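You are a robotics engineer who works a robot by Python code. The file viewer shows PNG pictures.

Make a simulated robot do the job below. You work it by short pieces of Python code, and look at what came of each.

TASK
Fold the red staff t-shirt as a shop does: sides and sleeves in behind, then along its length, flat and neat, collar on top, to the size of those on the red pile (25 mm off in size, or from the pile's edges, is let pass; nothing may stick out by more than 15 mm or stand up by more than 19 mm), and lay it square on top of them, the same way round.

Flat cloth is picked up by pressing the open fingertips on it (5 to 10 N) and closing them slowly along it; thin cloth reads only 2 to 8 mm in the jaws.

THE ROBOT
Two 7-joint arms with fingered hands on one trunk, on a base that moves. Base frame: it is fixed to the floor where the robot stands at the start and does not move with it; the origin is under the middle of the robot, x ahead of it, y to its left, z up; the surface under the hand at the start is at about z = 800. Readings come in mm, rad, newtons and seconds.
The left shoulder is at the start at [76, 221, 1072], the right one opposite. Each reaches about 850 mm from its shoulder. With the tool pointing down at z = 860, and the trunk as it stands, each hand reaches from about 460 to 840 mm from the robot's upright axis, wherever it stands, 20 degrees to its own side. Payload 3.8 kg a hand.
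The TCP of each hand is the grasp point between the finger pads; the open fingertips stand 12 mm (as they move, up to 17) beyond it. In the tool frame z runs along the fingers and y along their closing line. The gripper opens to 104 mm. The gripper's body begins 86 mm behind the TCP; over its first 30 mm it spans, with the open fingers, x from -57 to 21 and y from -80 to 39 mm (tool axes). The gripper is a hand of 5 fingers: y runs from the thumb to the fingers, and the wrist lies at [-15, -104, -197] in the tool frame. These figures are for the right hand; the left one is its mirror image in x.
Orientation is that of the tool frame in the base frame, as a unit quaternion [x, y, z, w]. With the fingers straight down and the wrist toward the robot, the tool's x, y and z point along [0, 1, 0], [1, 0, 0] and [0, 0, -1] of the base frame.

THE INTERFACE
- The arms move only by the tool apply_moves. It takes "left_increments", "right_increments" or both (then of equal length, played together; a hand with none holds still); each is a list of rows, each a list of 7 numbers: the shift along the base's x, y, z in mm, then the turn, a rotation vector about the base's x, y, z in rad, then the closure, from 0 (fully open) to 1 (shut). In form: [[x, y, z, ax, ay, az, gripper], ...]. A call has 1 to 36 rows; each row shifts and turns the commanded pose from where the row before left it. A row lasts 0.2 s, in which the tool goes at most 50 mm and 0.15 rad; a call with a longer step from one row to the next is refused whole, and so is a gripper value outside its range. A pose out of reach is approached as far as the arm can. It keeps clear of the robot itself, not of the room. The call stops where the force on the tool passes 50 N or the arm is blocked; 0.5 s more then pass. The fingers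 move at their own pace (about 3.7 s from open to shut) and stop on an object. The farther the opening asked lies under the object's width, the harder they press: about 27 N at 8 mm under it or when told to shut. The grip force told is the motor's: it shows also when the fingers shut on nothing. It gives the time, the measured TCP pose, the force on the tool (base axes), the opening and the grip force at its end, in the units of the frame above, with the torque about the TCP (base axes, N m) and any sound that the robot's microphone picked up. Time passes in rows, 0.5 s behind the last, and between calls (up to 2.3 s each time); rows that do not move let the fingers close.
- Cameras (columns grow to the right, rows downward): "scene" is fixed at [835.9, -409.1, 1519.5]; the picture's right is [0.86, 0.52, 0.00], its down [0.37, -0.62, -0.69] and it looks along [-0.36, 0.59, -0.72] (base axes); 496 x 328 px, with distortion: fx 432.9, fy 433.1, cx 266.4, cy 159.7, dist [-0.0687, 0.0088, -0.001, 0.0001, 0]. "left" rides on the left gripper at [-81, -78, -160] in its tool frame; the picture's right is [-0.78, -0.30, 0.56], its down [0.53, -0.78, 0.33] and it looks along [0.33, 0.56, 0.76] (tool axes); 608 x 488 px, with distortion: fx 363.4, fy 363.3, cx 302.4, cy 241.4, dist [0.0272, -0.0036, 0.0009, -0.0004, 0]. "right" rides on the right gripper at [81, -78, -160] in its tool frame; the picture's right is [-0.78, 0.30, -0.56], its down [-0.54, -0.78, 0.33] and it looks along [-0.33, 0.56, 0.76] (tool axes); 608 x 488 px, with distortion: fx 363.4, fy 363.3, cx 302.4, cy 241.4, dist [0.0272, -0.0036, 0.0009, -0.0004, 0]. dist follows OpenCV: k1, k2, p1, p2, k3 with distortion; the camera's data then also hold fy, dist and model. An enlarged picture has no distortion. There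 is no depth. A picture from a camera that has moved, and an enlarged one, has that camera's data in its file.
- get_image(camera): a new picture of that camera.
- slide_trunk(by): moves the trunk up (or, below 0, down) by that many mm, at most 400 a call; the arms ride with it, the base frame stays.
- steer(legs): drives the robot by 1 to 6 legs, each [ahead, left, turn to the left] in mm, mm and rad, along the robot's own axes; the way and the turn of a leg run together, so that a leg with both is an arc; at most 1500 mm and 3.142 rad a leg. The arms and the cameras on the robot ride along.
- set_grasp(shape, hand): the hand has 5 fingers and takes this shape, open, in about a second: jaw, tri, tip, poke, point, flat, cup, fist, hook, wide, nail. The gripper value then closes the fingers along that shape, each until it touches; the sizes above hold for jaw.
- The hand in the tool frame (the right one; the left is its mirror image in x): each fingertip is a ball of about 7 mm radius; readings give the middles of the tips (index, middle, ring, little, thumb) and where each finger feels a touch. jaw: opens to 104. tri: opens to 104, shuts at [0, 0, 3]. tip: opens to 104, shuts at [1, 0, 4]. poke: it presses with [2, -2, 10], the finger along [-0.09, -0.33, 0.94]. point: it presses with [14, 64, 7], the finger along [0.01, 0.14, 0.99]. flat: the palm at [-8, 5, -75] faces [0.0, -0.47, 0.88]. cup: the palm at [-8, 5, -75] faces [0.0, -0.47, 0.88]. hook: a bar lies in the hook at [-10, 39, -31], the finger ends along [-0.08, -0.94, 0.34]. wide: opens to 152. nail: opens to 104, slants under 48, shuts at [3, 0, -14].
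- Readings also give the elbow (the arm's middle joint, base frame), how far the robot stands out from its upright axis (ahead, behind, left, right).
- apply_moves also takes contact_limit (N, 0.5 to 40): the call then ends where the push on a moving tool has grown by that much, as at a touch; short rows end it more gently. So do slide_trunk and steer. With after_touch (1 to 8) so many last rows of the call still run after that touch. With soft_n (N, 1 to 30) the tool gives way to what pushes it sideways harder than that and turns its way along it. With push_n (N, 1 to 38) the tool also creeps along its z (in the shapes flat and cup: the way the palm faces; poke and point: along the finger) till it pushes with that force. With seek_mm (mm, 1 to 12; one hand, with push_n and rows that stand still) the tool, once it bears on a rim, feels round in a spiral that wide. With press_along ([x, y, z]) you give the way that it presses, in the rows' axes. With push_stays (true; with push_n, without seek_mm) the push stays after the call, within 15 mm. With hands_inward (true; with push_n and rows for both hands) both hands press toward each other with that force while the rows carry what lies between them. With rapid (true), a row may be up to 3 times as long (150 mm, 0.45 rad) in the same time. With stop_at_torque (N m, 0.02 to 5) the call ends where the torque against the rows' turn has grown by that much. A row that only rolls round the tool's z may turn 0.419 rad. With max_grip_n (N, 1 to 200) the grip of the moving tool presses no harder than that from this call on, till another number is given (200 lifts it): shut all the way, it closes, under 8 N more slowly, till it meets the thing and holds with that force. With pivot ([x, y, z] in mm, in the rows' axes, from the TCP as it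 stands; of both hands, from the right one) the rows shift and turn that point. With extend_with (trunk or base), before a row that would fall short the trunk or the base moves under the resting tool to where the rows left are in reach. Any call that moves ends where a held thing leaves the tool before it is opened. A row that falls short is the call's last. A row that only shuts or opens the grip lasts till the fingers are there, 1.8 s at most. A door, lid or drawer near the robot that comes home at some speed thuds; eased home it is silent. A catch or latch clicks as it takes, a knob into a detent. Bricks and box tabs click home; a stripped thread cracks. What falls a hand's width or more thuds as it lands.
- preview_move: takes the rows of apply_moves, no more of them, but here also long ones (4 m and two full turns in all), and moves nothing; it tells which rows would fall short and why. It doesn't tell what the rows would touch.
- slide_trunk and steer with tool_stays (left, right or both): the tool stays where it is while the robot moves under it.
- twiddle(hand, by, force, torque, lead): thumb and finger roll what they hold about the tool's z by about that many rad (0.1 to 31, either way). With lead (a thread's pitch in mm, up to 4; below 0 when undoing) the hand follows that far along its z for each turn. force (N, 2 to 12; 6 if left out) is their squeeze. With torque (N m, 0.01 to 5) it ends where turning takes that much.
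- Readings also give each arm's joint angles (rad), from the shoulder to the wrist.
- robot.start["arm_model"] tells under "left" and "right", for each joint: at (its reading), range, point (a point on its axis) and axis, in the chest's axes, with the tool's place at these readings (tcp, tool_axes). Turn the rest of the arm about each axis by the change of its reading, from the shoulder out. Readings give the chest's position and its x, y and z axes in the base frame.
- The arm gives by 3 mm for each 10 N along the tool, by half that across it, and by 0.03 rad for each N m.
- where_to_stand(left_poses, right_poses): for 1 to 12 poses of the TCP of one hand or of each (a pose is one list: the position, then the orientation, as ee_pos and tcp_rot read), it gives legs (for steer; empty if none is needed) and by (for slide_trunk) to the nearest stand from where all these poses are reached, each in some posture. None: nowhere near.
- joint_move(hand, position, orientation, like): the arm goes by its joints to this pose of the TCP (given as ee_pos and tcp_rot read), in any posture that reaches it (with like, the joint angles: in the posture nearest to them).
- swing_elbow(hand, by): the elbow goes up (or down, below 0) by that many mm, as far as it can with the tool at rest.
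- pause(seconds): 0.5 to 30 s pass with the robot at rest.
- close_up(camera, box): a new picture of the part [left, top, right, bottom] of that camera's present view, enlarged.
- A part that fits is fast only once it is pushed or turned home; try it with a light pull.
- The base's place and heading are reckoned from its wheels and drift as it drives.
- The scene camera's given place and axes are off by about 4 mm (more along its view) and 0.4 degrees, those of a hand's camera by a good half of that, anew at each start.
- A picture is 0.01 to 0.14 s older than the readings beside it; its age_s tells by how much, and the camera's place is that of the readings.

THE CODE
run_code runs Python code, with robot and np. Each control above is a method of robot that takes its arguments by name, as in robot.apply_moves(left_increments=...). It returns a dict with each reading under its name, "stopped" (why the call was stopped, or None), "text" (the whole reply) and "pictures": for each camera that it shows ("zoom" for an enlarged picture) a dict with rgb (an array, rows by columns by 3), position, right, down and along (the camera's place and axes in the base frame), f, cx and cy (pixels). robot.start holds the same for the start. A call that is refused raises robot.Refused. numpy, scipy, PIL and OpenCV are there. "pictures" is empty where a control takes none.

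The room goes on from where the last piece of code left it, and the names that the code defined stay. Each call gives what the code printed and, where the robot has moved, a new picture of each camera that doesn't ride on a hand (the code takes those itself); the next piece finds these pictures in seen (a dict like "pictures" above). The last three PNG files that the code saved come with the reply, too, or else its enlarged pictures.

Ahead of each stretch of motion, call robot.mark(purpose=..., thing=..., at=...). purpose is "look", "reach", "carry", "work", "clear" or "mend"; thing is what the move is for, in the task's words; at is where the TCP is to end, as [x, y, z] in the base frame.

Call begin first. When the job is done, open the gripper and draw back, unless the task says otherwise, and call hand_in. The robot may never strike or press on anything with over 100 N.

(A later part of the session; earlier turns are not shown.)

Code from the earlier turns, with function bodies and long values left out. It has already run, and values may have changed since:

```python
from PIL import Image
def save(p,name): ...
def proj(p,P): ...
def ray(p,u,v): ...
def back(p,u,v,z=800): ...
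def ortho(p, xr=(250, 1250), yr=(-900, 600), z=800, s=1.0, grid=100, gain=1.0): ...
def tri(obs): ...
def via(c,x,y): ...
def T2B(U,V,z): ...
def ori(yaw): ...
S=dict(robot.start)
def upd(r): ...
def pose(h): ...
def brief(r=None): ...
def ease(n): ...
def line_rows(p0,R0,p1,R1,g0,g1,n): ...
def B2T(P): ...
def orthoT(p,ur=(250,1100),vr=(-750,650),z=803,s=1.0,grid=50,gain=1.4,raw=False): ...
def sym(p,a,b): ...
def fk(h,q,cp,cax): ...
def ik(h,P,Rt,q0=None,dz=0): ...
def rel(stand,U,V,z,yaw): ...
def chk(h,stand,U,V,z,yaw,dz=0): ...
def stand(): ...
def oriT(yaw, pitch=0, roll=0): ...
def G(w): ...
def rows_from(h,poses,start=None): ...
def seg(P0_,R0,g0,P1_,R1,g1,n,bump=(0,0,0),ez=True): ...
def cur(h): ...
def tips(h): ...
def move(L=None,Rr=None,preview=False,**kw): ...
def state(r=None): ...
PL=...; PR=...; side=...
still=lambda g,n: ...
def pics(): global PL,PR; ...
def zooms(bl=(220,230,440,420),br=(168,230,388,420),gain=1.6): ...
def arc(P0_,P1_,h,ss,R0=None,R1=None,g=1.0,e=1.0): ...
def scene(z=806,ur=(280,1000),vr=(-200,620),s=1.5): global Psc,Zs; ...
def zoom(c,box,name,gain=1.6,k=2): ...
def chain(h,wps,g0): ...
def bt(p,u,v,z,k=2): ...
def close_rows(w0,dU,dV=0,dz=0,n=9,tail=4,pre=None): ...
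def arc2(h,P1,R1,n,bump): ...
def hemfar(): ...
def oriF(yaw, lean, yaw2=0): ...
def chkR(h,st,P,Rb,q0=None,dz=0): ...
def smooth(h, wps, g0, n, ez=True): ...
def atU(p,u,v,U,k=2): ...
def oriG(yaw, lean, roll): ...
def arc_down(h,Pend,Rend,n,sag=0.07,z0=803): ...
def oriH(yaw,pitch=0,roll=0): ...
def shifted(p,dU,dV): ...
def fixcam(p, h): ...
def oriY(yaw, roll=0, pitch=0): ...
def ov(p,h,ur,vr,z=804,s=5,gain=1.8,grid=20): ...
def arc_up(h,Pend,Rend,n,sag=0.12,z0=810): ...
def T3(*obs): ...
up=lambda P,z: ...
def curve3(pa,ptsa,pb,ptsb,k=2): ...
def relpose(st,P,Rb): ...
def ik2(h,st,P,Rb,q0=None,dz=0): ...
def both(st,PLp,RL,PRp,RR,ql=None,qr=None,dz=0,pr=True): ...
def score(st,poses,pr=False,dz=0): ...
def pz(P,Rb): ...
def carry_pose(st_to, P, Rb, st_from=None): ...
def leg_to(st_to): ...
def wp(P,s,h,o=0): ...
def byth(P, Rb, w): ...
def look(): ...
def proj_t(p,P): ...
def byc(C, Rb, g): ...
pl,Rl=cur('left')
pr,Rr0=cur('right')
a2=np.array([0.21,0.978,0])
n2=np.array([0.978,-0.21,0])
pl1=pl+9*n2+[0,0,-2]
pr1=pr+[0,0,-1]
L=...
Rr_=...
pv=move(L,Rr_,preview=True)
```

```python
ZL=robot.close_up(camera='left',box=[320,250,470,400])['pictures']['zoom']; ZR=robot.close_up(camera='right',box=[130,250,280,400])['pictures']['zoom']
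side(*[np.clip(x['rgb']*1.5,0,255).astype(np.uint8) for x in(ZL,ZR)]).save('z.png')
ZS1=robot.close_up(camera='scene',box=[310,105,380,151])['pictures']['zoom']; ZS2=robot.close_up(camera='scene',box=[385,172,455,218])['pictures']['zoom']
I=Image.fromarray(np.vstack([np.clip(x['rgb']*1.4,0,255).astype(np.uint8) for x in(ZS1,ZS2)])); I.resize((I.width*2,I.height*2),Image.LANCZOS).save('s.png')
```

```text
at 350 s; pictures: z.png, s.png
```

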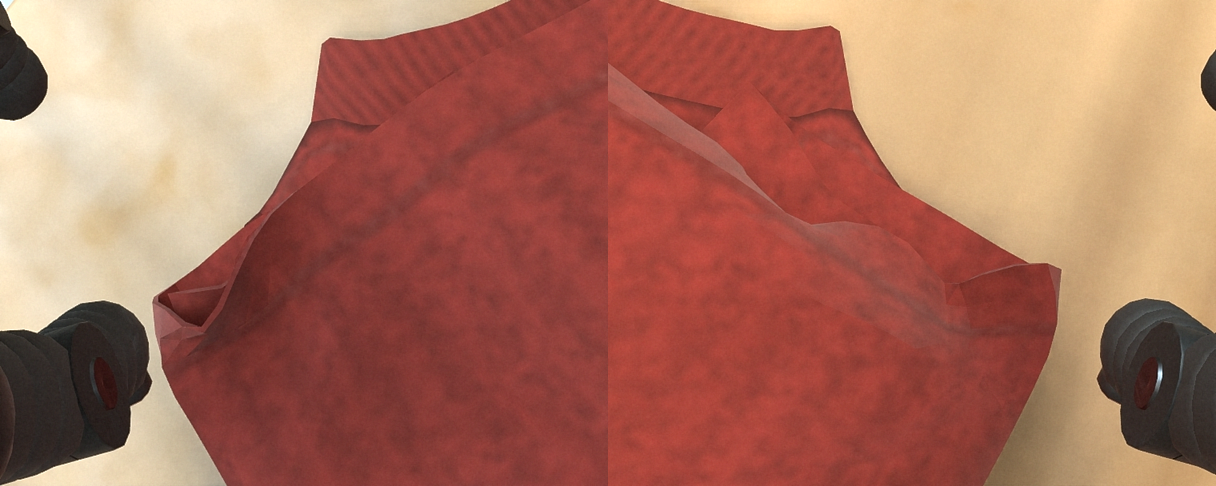

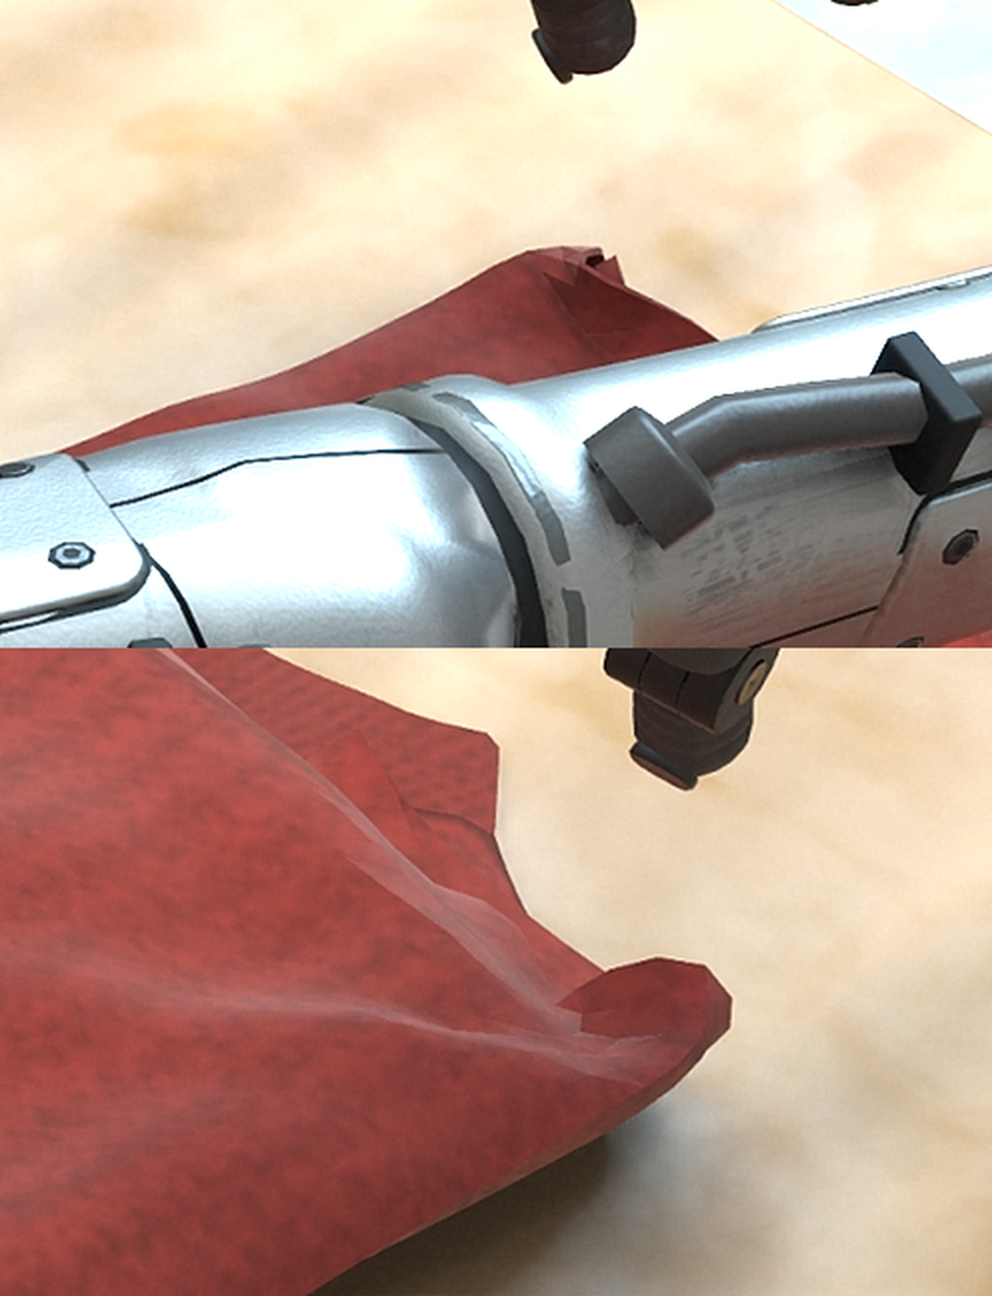

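```python
tl,tr=tips('left'),tips('right')
oL=tl[4][:2]-bt(ZS1,597,38,tl[4][2])[:2]; oR=tr[4][:2]-bt(ZS2,708,735-648,tr[4][2])[:2]; print(oL,oR)
A1=shifted(ZS1,*oL); A2=shifted(ZS2,*oR); ZLf=fixcam(ZL,'left'); ZRf=fixcam(ZR,'right')
print('thumb',proj_t(ZLf,tl[4]),proj_t(ZRf,tr[4])+[608,0])
for nm,a,b in [('near tip',(155,298),(602,249)),('near tip2',(155,298),(566,247)),('near kink',(161,365),(526,254)),('near top',(205,328),(580,266))]:
    print(nm,T3((ZLf,*a),(A1,b[0]/2,b[1]/2)),[bt(ZLf,*a,z,1)[:2] for z in(810,820,830)])
for nm,a,b in [('far tip',(1060,269),(731,1000)),('far tip b',(1048,264),(706,965)),('far top',(1000,268),(658,958)),('far valley',(947,286),(558,1006)),('collar tip',(838,28),(494,738))]:
    print(nm,T3((ZRf,a[0]-608,a[1]),(A2,b[0]/2,(b[1]-648)/2)),[bt(ZRf,a[0]-608,a[1],z,1)[:2] for z in(810,820,830)])
```

```text
[16.6323922  5.4008833] [12.70802106 -1.99471182]
thumb [112. 362.] [1142.  360.]
near tip (array([481.7, 554.7, 819.4]), array([2.9, 2.9])) [array([481.4, 561. ]), array([484.1, 556.2]), array([486.9, 551.4])]
near tip2 (array([479.2, 552.8, 819.1]), array([6., 6.])) [array([481.4, 561. ]), array([484.1, 556.2]), array([486.9, 551.4])]
near kink (array([472.5, 544.9, 817.6]), array([2.6, 2.6])) [array([472.3, 549.5]), array([475.5, 545.2]), array([478.6, 540.9])]
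near top (array([488.7, 537.6, 830. ]), array([2.4, 2.4])) [array([485.4, 547.5]), array([488.1, 543.3]), array([490.7, 539. ])]
far tip (array([748.8, 499.4, 820.8]), array([2.1, 2.1])) [array([755. , 504.5]), array([750.8, 501.4]), array([746.6, 498.2])]
far tip b (array([743.8, 497.8, 825.8]), array([2.1, 2.1])) [array([751.9, 504.5]), array([747.8, 501.4]), array([743.8, 498.2])]
far top (array([736.6, 495.6, 821.9]), array([0.7, 0.7])) [array([741.4, 499.6]), array([737.8, 496.7]), array([734.1, 493.7])]
far valley (array([729.4, 490. , 809. ]), array([2.9, 2.9])) [array([731.4, 491.9]), array([728.2, 489.3]), array([724.9, 486.6])]
collar tip (array([688.3, 536.1, 801.2]), array([2.7, 2.7])) [array([688.9, 534.4]), array([687.4, 530. ]), array([685.9, 525.6])]
at 350 s; pictures: none, as the robot has not moved
```

```python
RL7=oriH(76,-28); RR7=oriH(78,-20)
CL=np.array([484,548.5,818.5]); CR=np.array([744,495,816.])
robot.mark(purpose='mend',thing='red staff t-shirt, turn the hem back to widen the shoulders',at=[float(x) for x in T2B(*CR)])
L=smooth('left',[byc(CL+[1,2,28],oriH(75,-24),G(27)),byc(CL,RL7,G(25))],G(36),9)
Rr_=smooth('right',[byc(CR+[0,2,28],oriH(79,-17),G(27)),byc(CR,RR7,G(25))],G(36),9)
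L+=seg(L[-1][0],RL7,G(25),L[-1][0]-[.3,1.5,0],RL7,1.0,6,ez=False); L+=[L[-1]]*2
Rr_+=seg(Rr_[-1][0],RR7,G(25),Rr_[-1][0]-[.3,1.5,0],RR7,1.0,6,ez=False); Rr_+=[Rr_[-1]]*2
pv=move(L,Rr_,preview=True); print(pv)
if pv.startswith('every'):
    r=move(L,Rr_,max_grip_n=8); pics(); a,b=zooms(bl=(250,230,440,400),br=(168,230,358,400),gain=1.6)
```

```text
every row is in reach
t 355.6 stopped: None
  left [483.8 548.5 821.6] ypr [75.8 27.8 -0. ] F [-0.5, -0.5, 0.0] w 10.4 gf 8.0
  right [745.  494.3 819. ] ypr [78.  19.9  0.1] F [0.5, 0.4, -0.1] w 10.4 gf 8.1
at 356 s; pictures: scene, h.png, z.png
```

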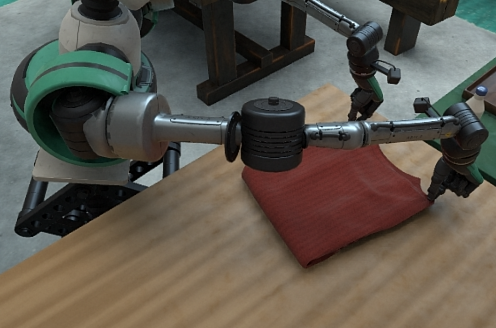

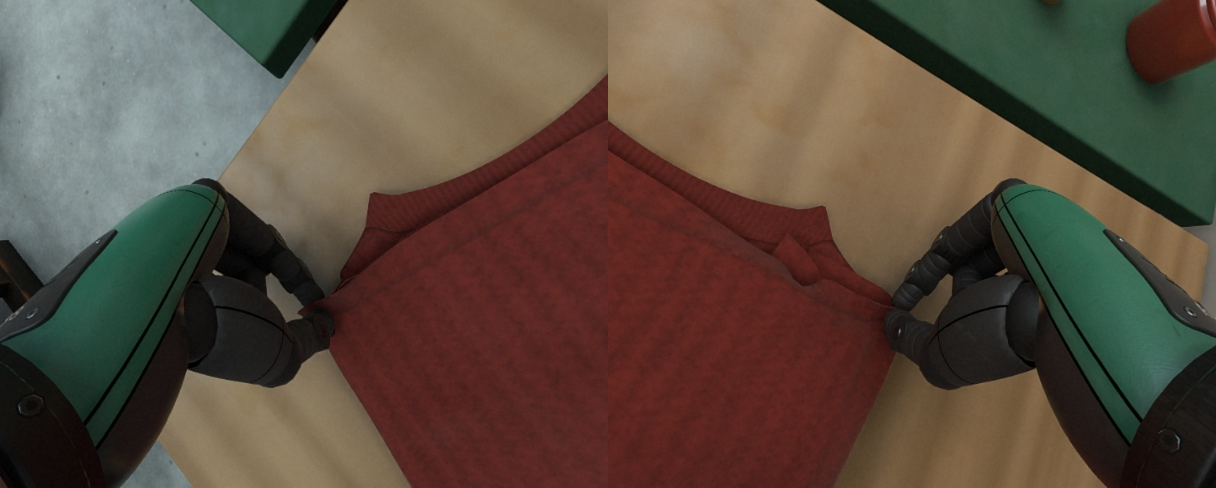

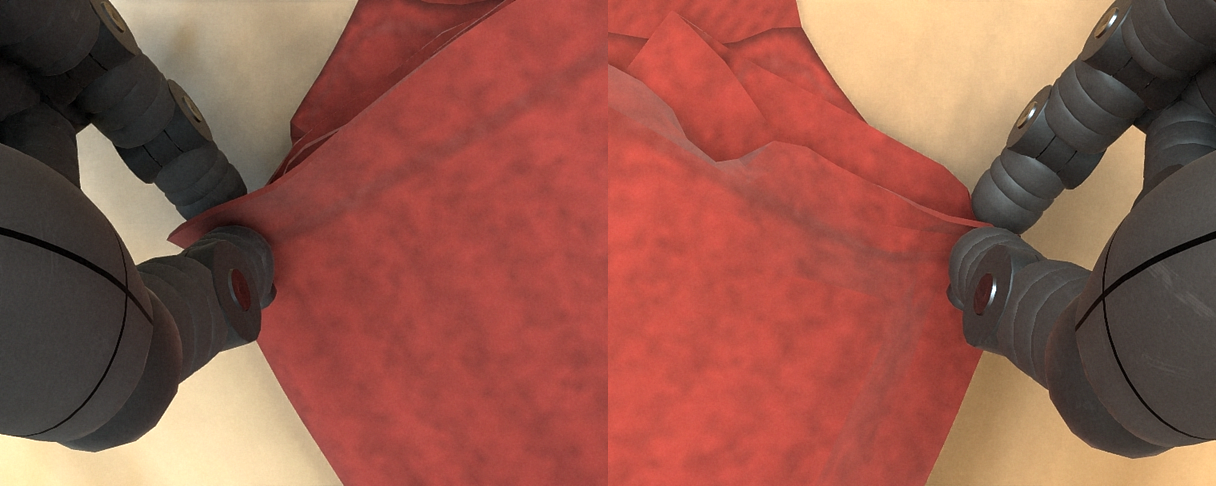

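```python
PL_z,PR_z=cur('left')[0],cur('right')[0]
def w2(P,s,h,o=0): return P+s*a2+o*n2+[0,0,h]
L=smooth('left',[(w2(PL_z,-40,58,2),oriH(75,-14),1.0),(w2(PL_z,-110,108,3),oriH(72,2),1.0)],1.0,10)
Rr_=smooth('right',[(w2(PR_z,-40,60,-2),oriH(79,-10),1.0),(w2(PR_z,-110,111,-3),oriH(82,2),1.0)],1.0,10)
pv=move(L,Rr_,preview=True); print(pv)
if pv.startswith('every'):
    r=move(L,Rr_); look()
    a=ov(PL,'left',(420,780),(380,600),z=806,s=2.8); b=ov(PR,'right',(420,780),(380,600),z=806,s=2.8)
    side(np.array(a),np.array(b)).save('z.png')
```

```text
every row is in reach
t 358.1 stopped: None
  left [463.  439.7 929.5] ypr [72.1 -1.5 -0.1] F [0.2, -0.2, -0.2] w 8.6 gf 8.0
  right [718.3 387.5 929.3] ypr [82.  -2.2 -0.2] F [0.1, 0.9, 0.1] w 10.1 gf 8.0
at 359 s; pictures: scene, o.png, h.png, z.png
```

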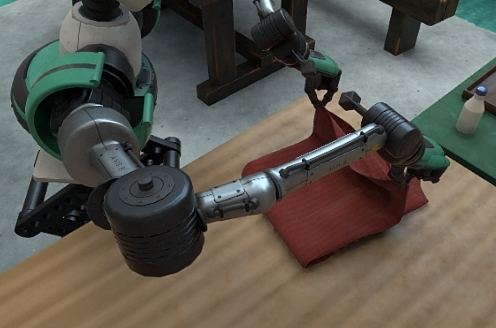

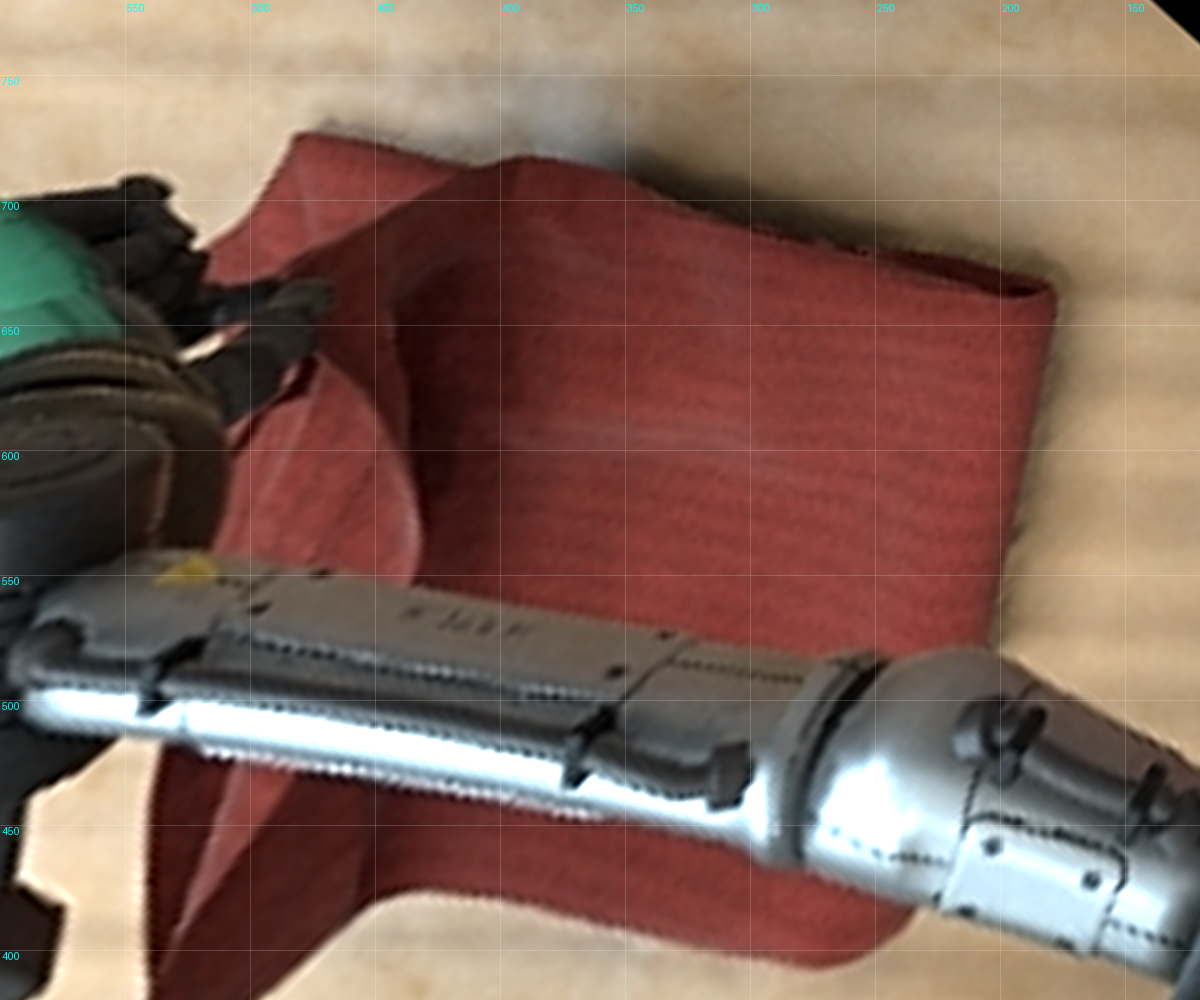

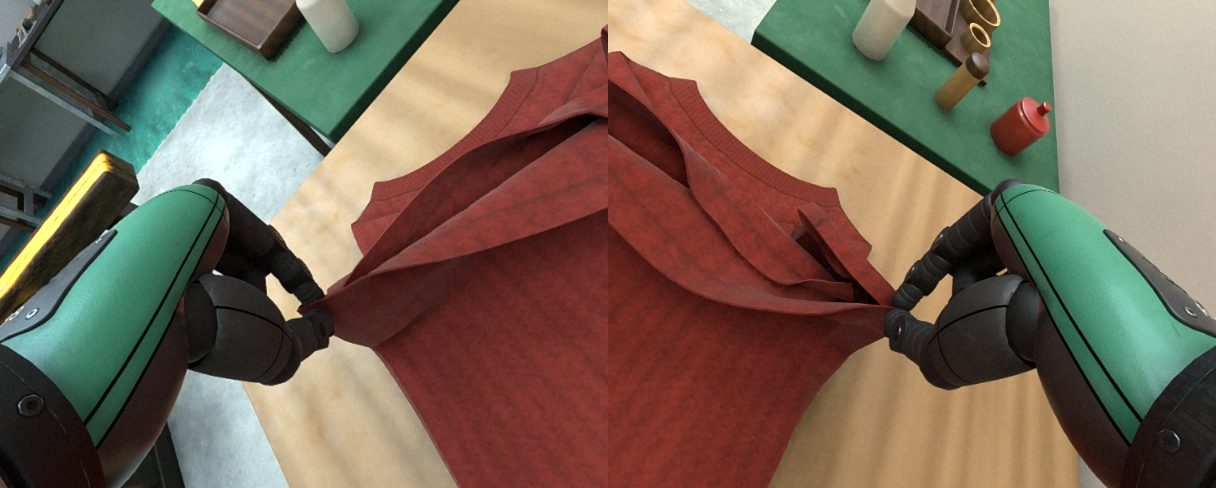

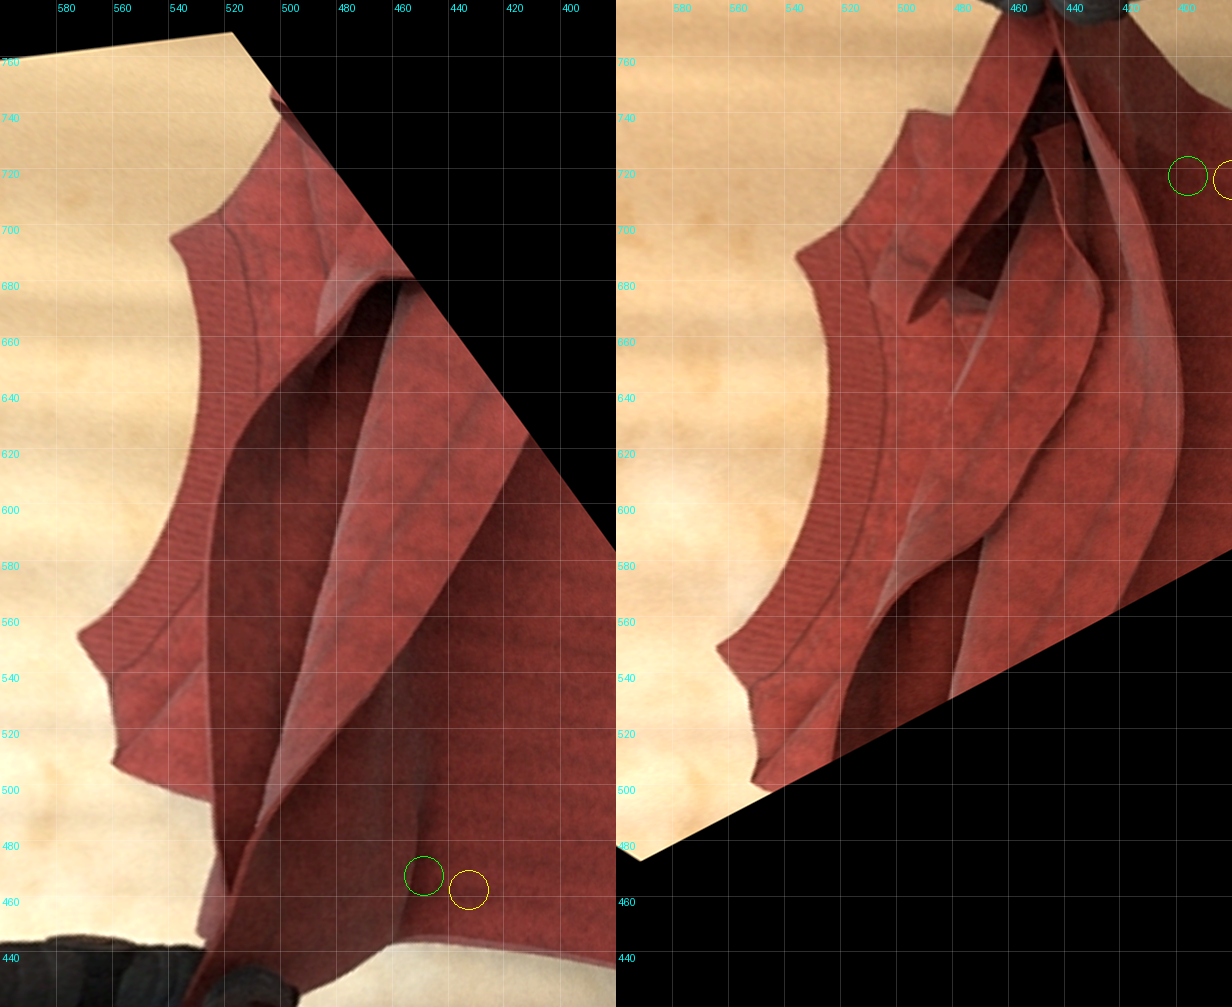

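```python
L=smooth('left',[(w2(PL_z,-172,66,-10),oriH(66,8),1.0),(w2(PL_z,-205,20,-18),oriH(62,12),1.0)],1.0,10)
Rr_=smooth('right',[(w2(PR_z,-205,84,-19),oriH(76,14),1.0),(w2(PR_z,-258,30,-31),oriH(70,20),1.0)],1.0,10)
pv=move(L,Rr_,preview=True); print(pv)
if pv.startswith('every'):
    r=move(L,Rr_); print(S['left_joint angles'],S['right_joint angles']); look()
```

```text
every row is in reach
t 361.8 stopped: None
  left [424.1 351.5 841.6] ypr [ 62.  -12.3  -0.1] F [0.4, 0.0, 0.1] w 8.3 gf 8.0
  right [661.1 248.4 849.6] ypr [ 70.3 -20.    0. ] F [-0.1, 0.9, 0.2] w 9.9 gf 7.8
[2.269, -0.017, -2.007, 2.115, 1.063, -1.501, 2.327] [2.231, 2.007, -2.178, 2.375, 1.03, -0.579, 0.318]
at 362 s; pictures: scene, s.png, o.png, h.png
```

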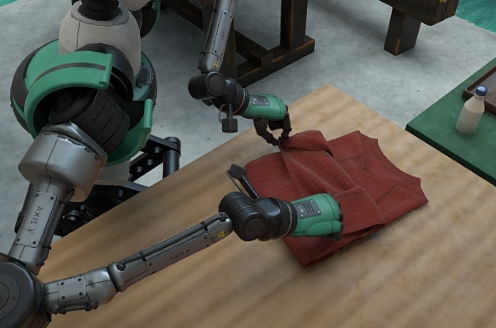

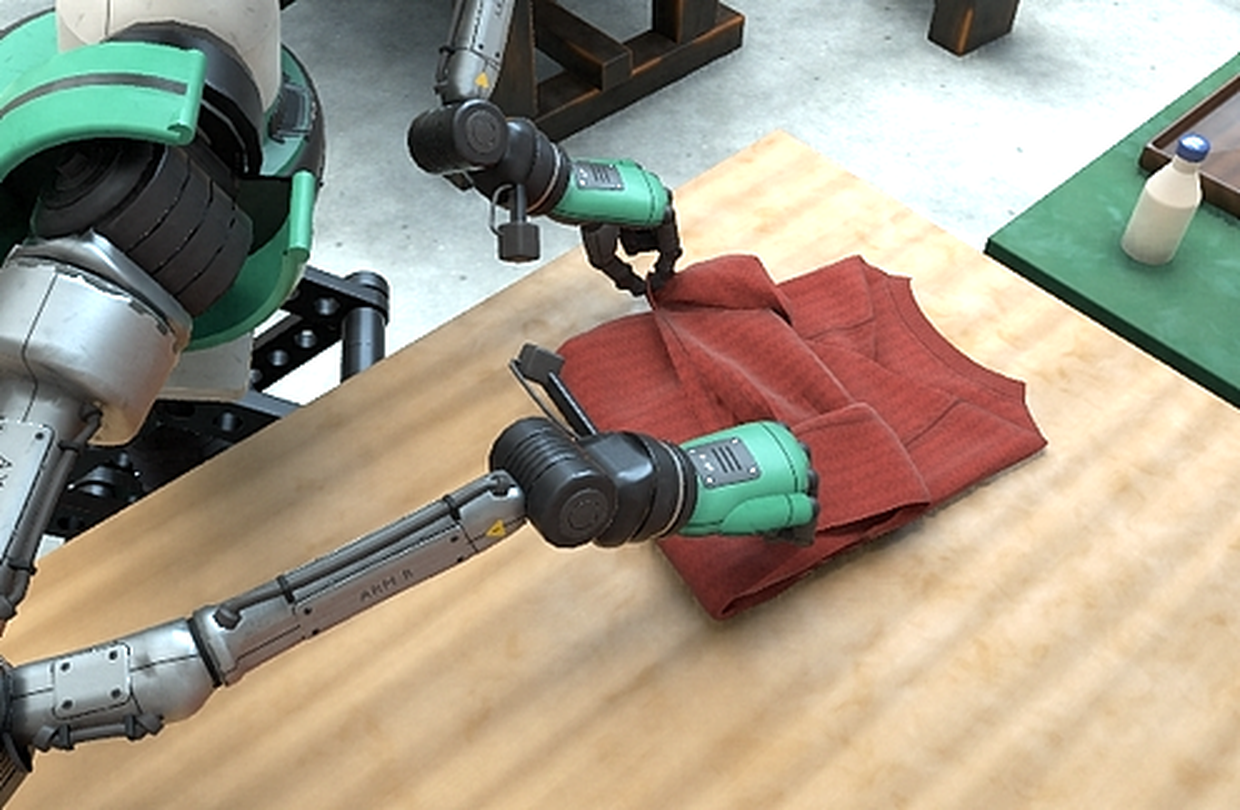

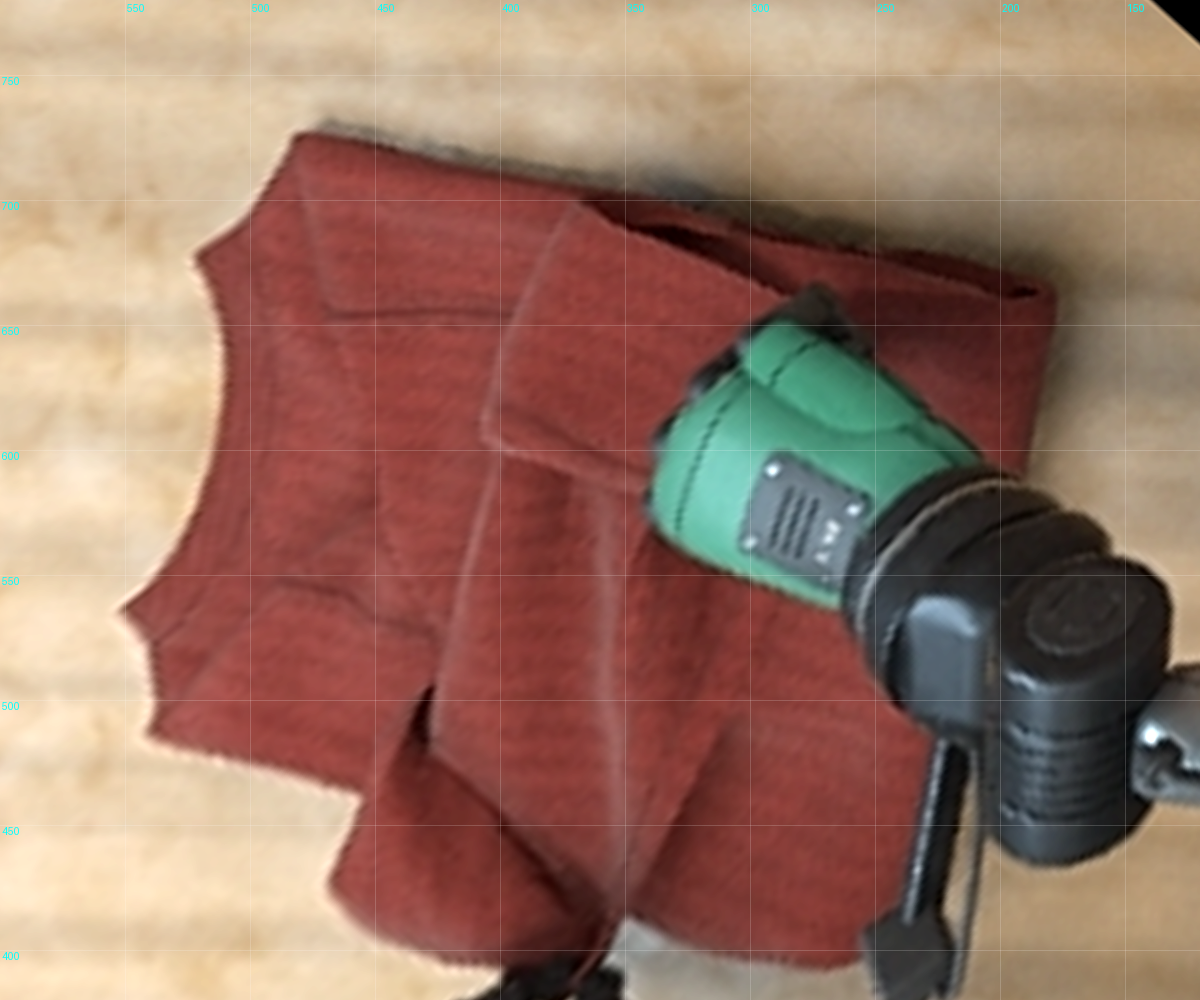

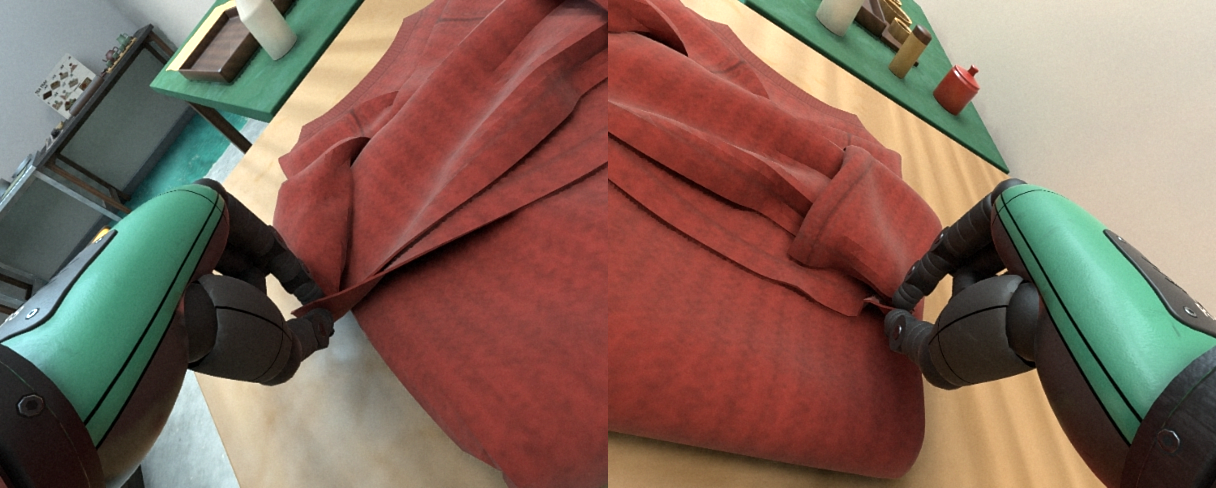

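```python
ZS=robot.close_up(camera='scene',box=[260,120,390,205])['pictures']['zoom']
Image.fromarray(np.clip(ZS['rgb']*1.4,0,255).astype(np.uint8)).resize((1240,int(1240*ZS['rgb'].shape[0]/ZS['rgb'].shape[1])),Image.LANCZOS).save('s.png')
ZL=robot.close_up(camera='left',box=[240,70,560,340])['pictures']['zoom']
Image.fromarray(np.clip(ZL['rgb']*1.5,0,255).astype(np.uint8)).resize((1216,972),Image.LANCZOS).save('z.png')
ZR=robot.close_up(camera='right',box=[0,0,340,330])['pictures']['zoom']
Image.fromarray(np.clip(ZR['rgb']*1.5,0,255).astype(np.uint8)).resize((1216,972),Image.LANCZOS).save('h.png')
```

```text
at 362 s; pictures: s.png, z.png, h.png
```

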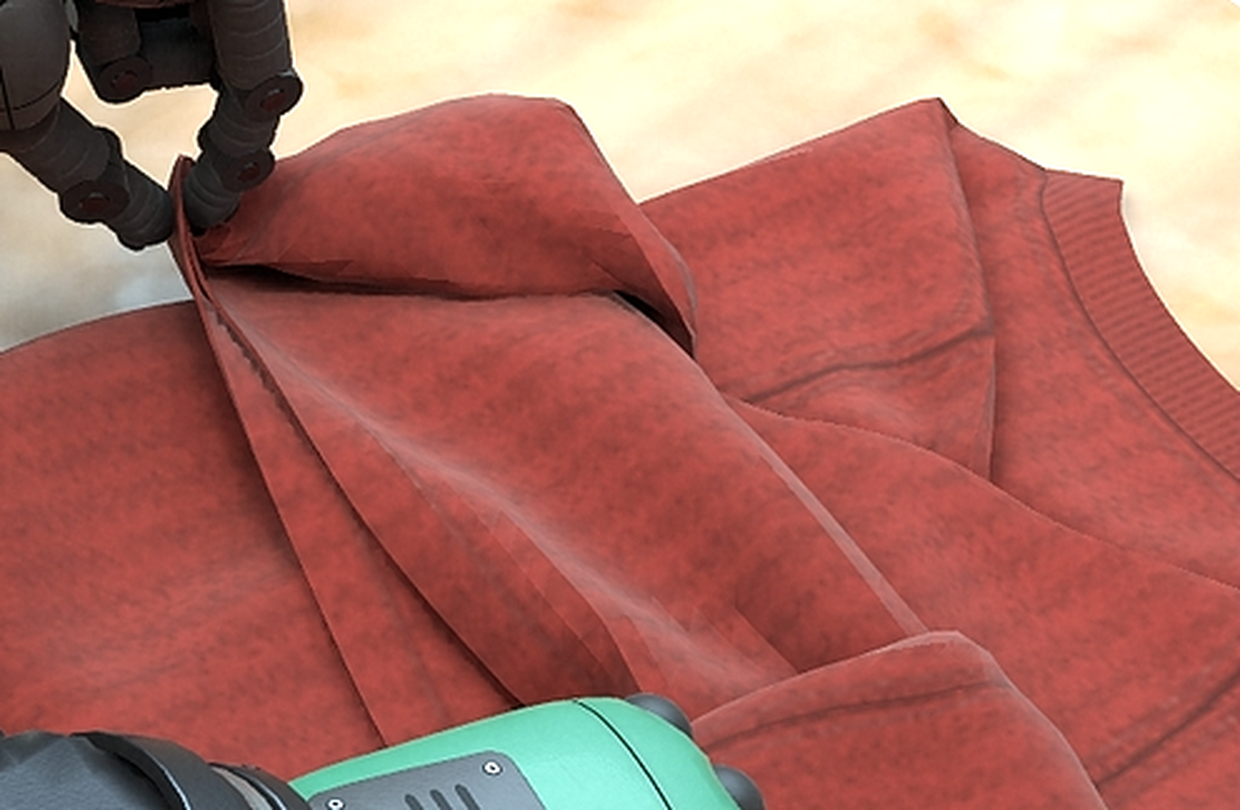

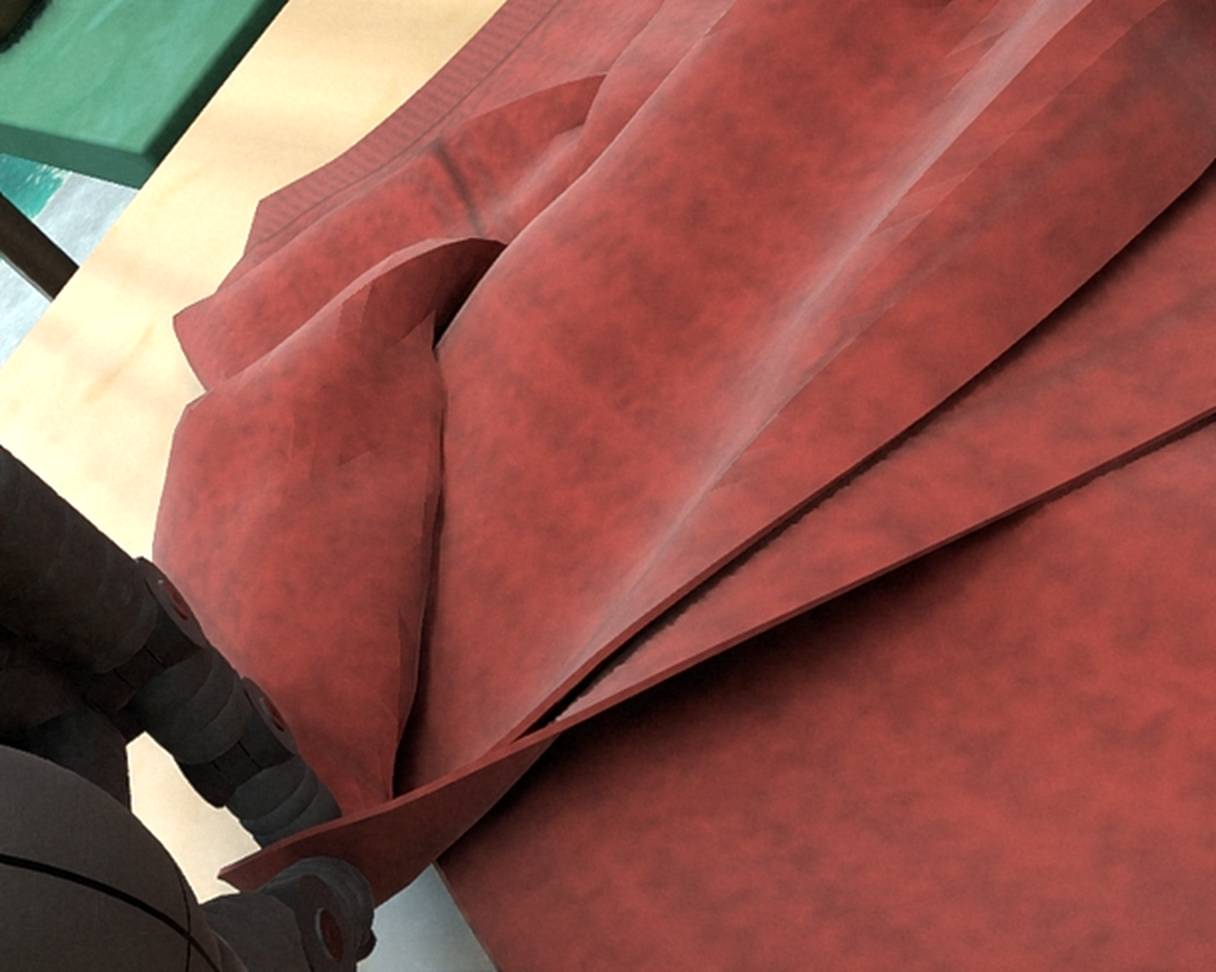

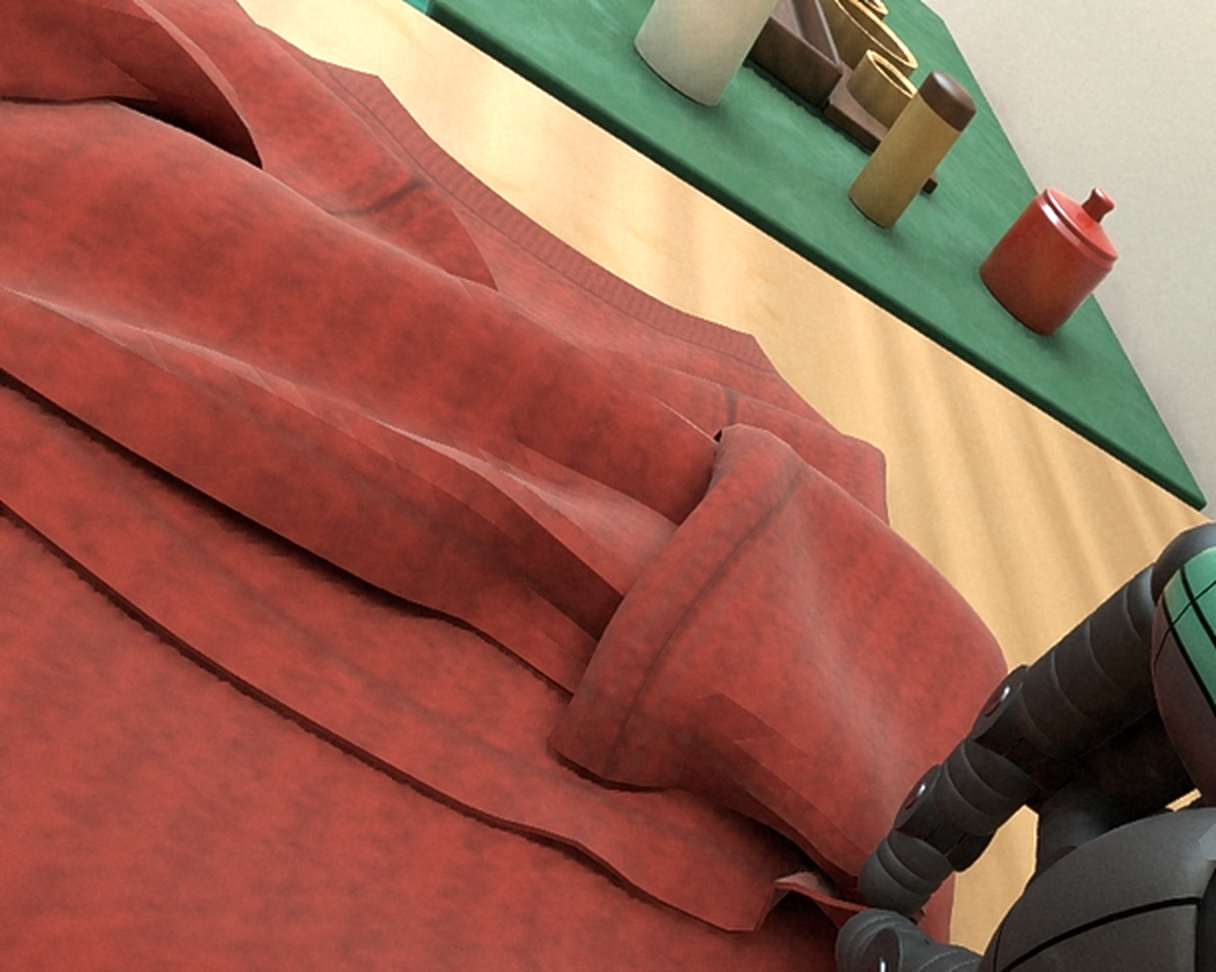

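```python
k=1240/ZS['rgb'].shape[1]; tl=tips('left')
oL=tl[4][:2]-bt(ZS,148,215,tl[4][2],k)[:2]; print(oL, tl[0][:2]-bt(ZS,210,198,tl[0][2],k)[:2])
A1=shifted(ZS,*oL); ZLf=fixcam(ZL,'left')
for nm,a,b in [('top corner',(190,402),(565,100)),('top2',(155,540),(480,97)),('slit start',(437,345),(615,292)),('slit end',(505,245),(693,345)),('valley end',(392,795),(225,268)),('shoulder',(175,320),(938,98)),('shoulder seam',(438,150),(992,325)),('collar tip',(260,200),(1122,181))]:
    print(nm,T3((ZLf,a[0]/2,a[1]/2),(A1,b[0]/k,b[1]/k)))
for P in [(424,351,800),(440,420,800),(460,470,800)]: print(P,proj_t(A1,P)*k,proj_t(ZLf,P)*2)
```

```text
[16.95127174  1.09170567] [17.62728499  0.41539356]
top corner (array([476.1, 429.4, 861.8]), array([0.6, 0.6]))
top2 (array([452.6, 425.9, 850.6]), array([0.6, 0.6]))
slit start (array([512.7, 411. , 837.6]), array([0.1, 0.1]))
slit end (array([536.1, 412.6, 837.4]), array([0.4, 0.4]))
valley end (array([442. , 352.8, 834.1]), array([1.9, 1.9]))
shoulder (array([507.2, 538.9, 818.5]), array([0., 0.]))
shoulder seam (array([569.7, 483.7, 819.8]), array([0.9, 0.9]))
collar tip (array([553.2, 557. , 811. ]), array([0.3, 0.3]))
(424, 351, 800) [167.5 325. ] [458. 978.]
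(440, 420, 800) [412.5 230. ] [296. 728.]
(460, 470, 800) [607.5 180. ] [236. 574.]
at 362 s; pictures: none, as the robot has not moved
```

```python
pl,Rl=cur('left')
robot.mark(purpose='mend',thing='red staff t-shirt, near flap and near shoulder',at=[float(x) for x in T2B(380,440,900)])
L=chain('left',[(pl+[-3,-6,-1],Rl,G(22),4),(pl+[-22,-10,22],oriH(55,10),G(32),3)],1.0)
L+=smooth((L[-1][0],L[-1][1]),[((392,390,890),oriH(35,8),G(34)),((398,450,895),oriH(20,5),G(34))],G(32),8)
pv=move(L,preview=True); print(pv)
if pv.startswith('every'):
    r=move(L); pics()
    Image.fromarray(np.clip(PL['rgb']*1.6,0,255).astype(np.uint8)).resize((1216,976),Image.LANCZOS).save('z.png')
    ZS=robot.close_up(camera='scene',box=[250,110,400,208])['pictures']['zoom']
    Image.fromarray(np.clip(ZS['rgb']*1.4,0,255).astype(np.uint8)).resize((1240,int(1240*ZS['rgb'].shape[0]/ZS['rgb'].shape[1])),Image.LANCZOS).save('s.png')
```

```text
every row is in reach
t 365.3 stopped: None
  left [398.2 451.  895.1] ypr [20.2 -5.2  0. ] F [0.1, -0.4, 0.4] w 32.9 gf 0.1
  right [661.1 248.6 849.7] ypr [ 70.3 -20.    0. ] F [-0.3, 1.2, 0.4] w 9.9 gf 8.2
at 365 s; pictures: scene, h.png, z.png, s.png
```

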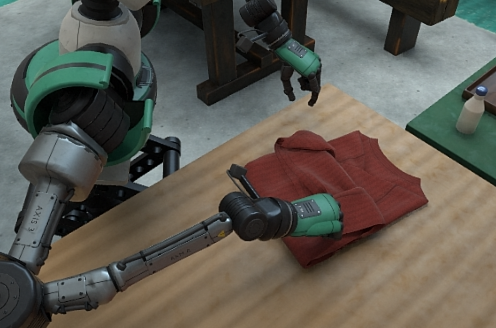

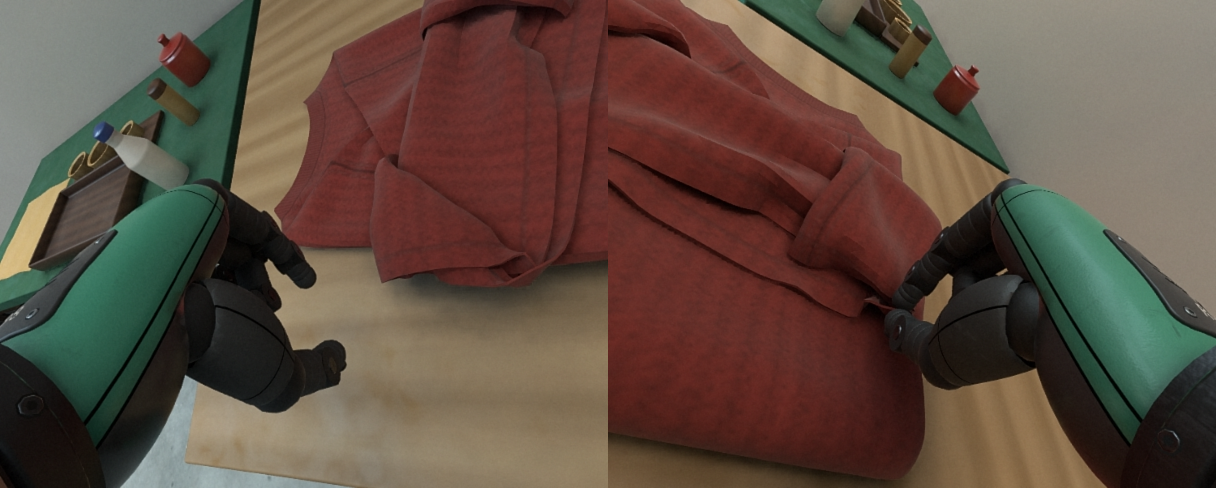

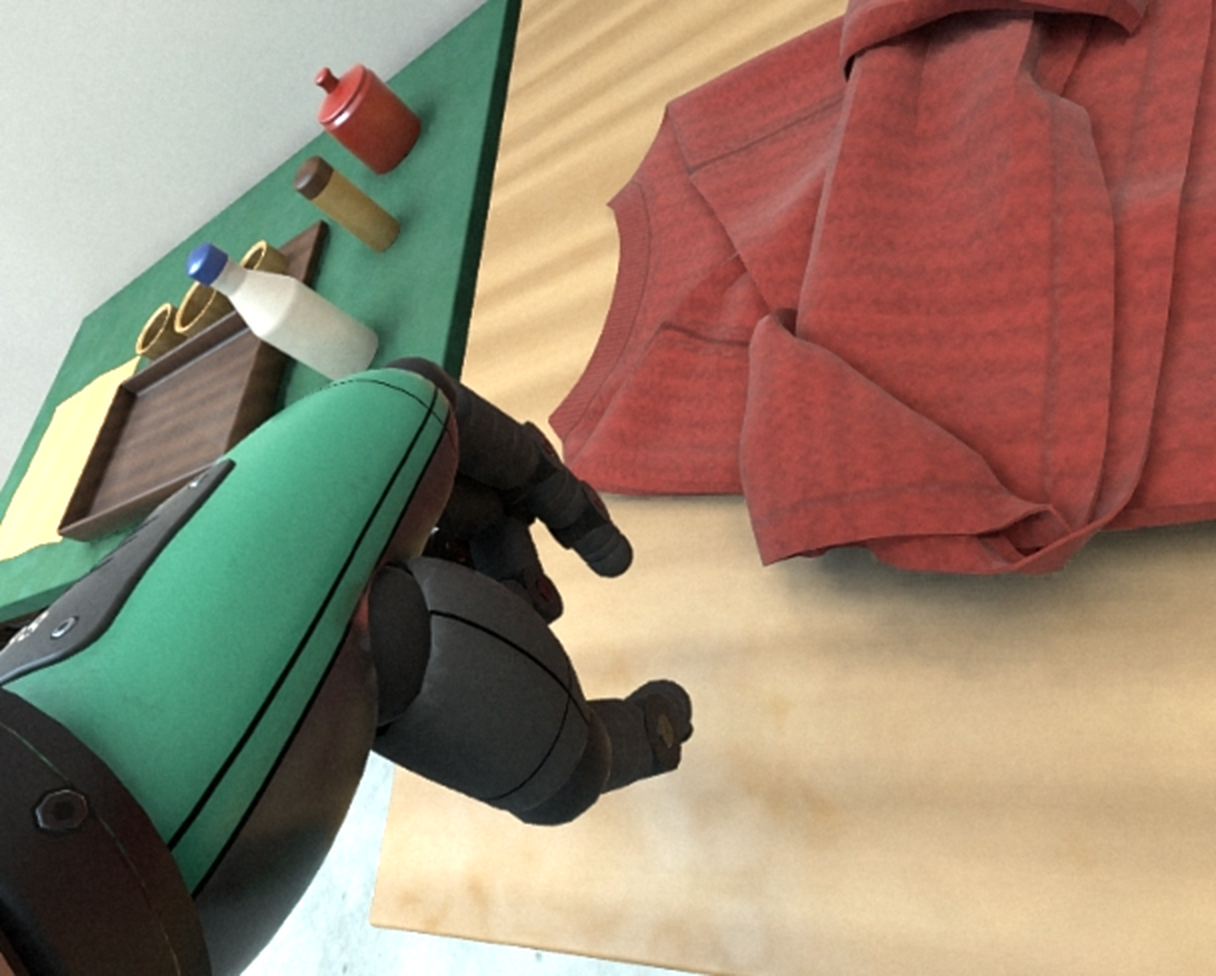

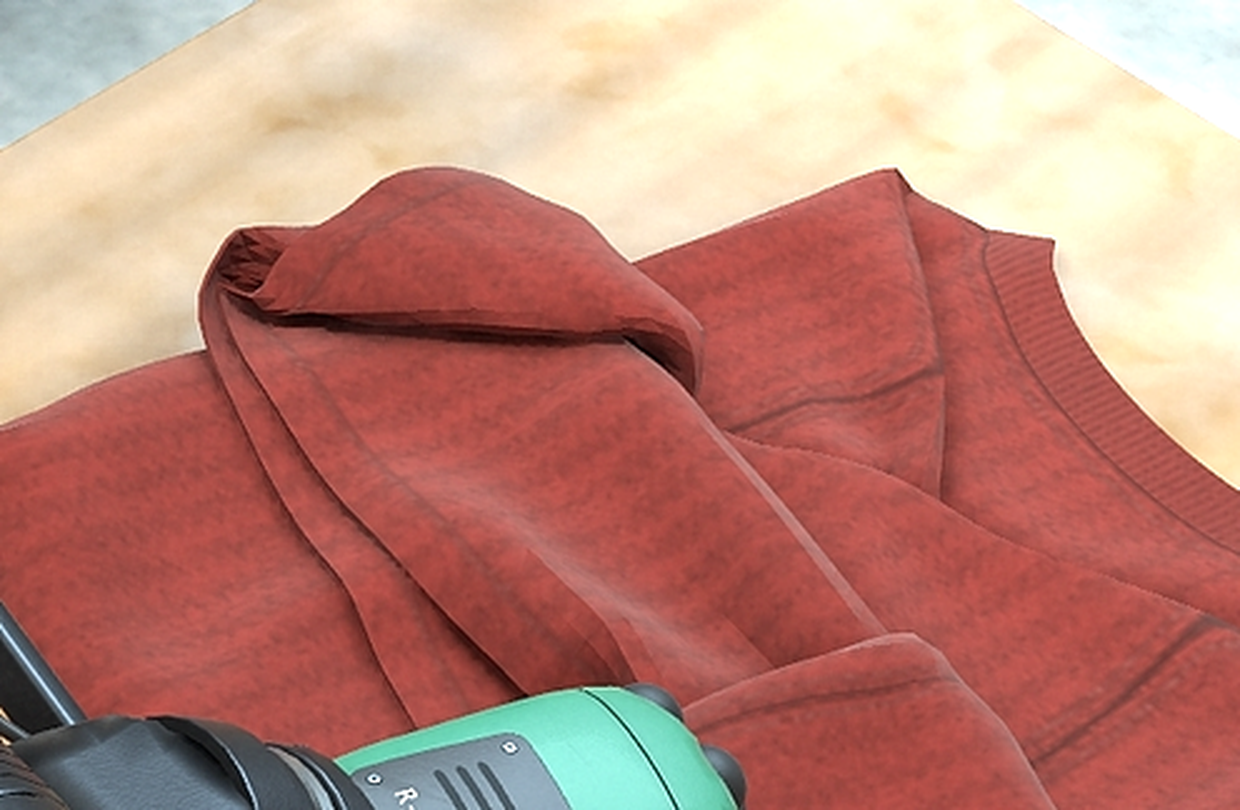

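```python
pics()
print(stand()); print(cur('left')); print(cur('right'))
```

```text
(np.float64(132.24258201371998), np.float64(52.86501208119172), np.float64(0.9716872898470134))
(array([398.15152249, 451.00121412, 895.1       ]), Rotation.from_matrix(array([[-4.81600800e-02,  9.94745373e-01,  9.03451726e-02],
                            [ 9.98839420e-01,  4.79039520e-02,  5.00250125e-03],
                            [ 6.48324162e-04,  9.04812406e-02, -9.95897949e-01]])))
(array([661.11816838, 248.57605968, 849.7       ]), Rotation.from_matrix(array([[-7.98128076e-01,  5.66208430e-01,  2.05911601e-01],
                            [ 6.02487570e-01,  7.49755890e-01,  2.73632661e-01],
                            [ 5.49683932e-04,  3.42453089e-01, -9.39534768e-01]])))
at 365 s; pictures: h.png
```

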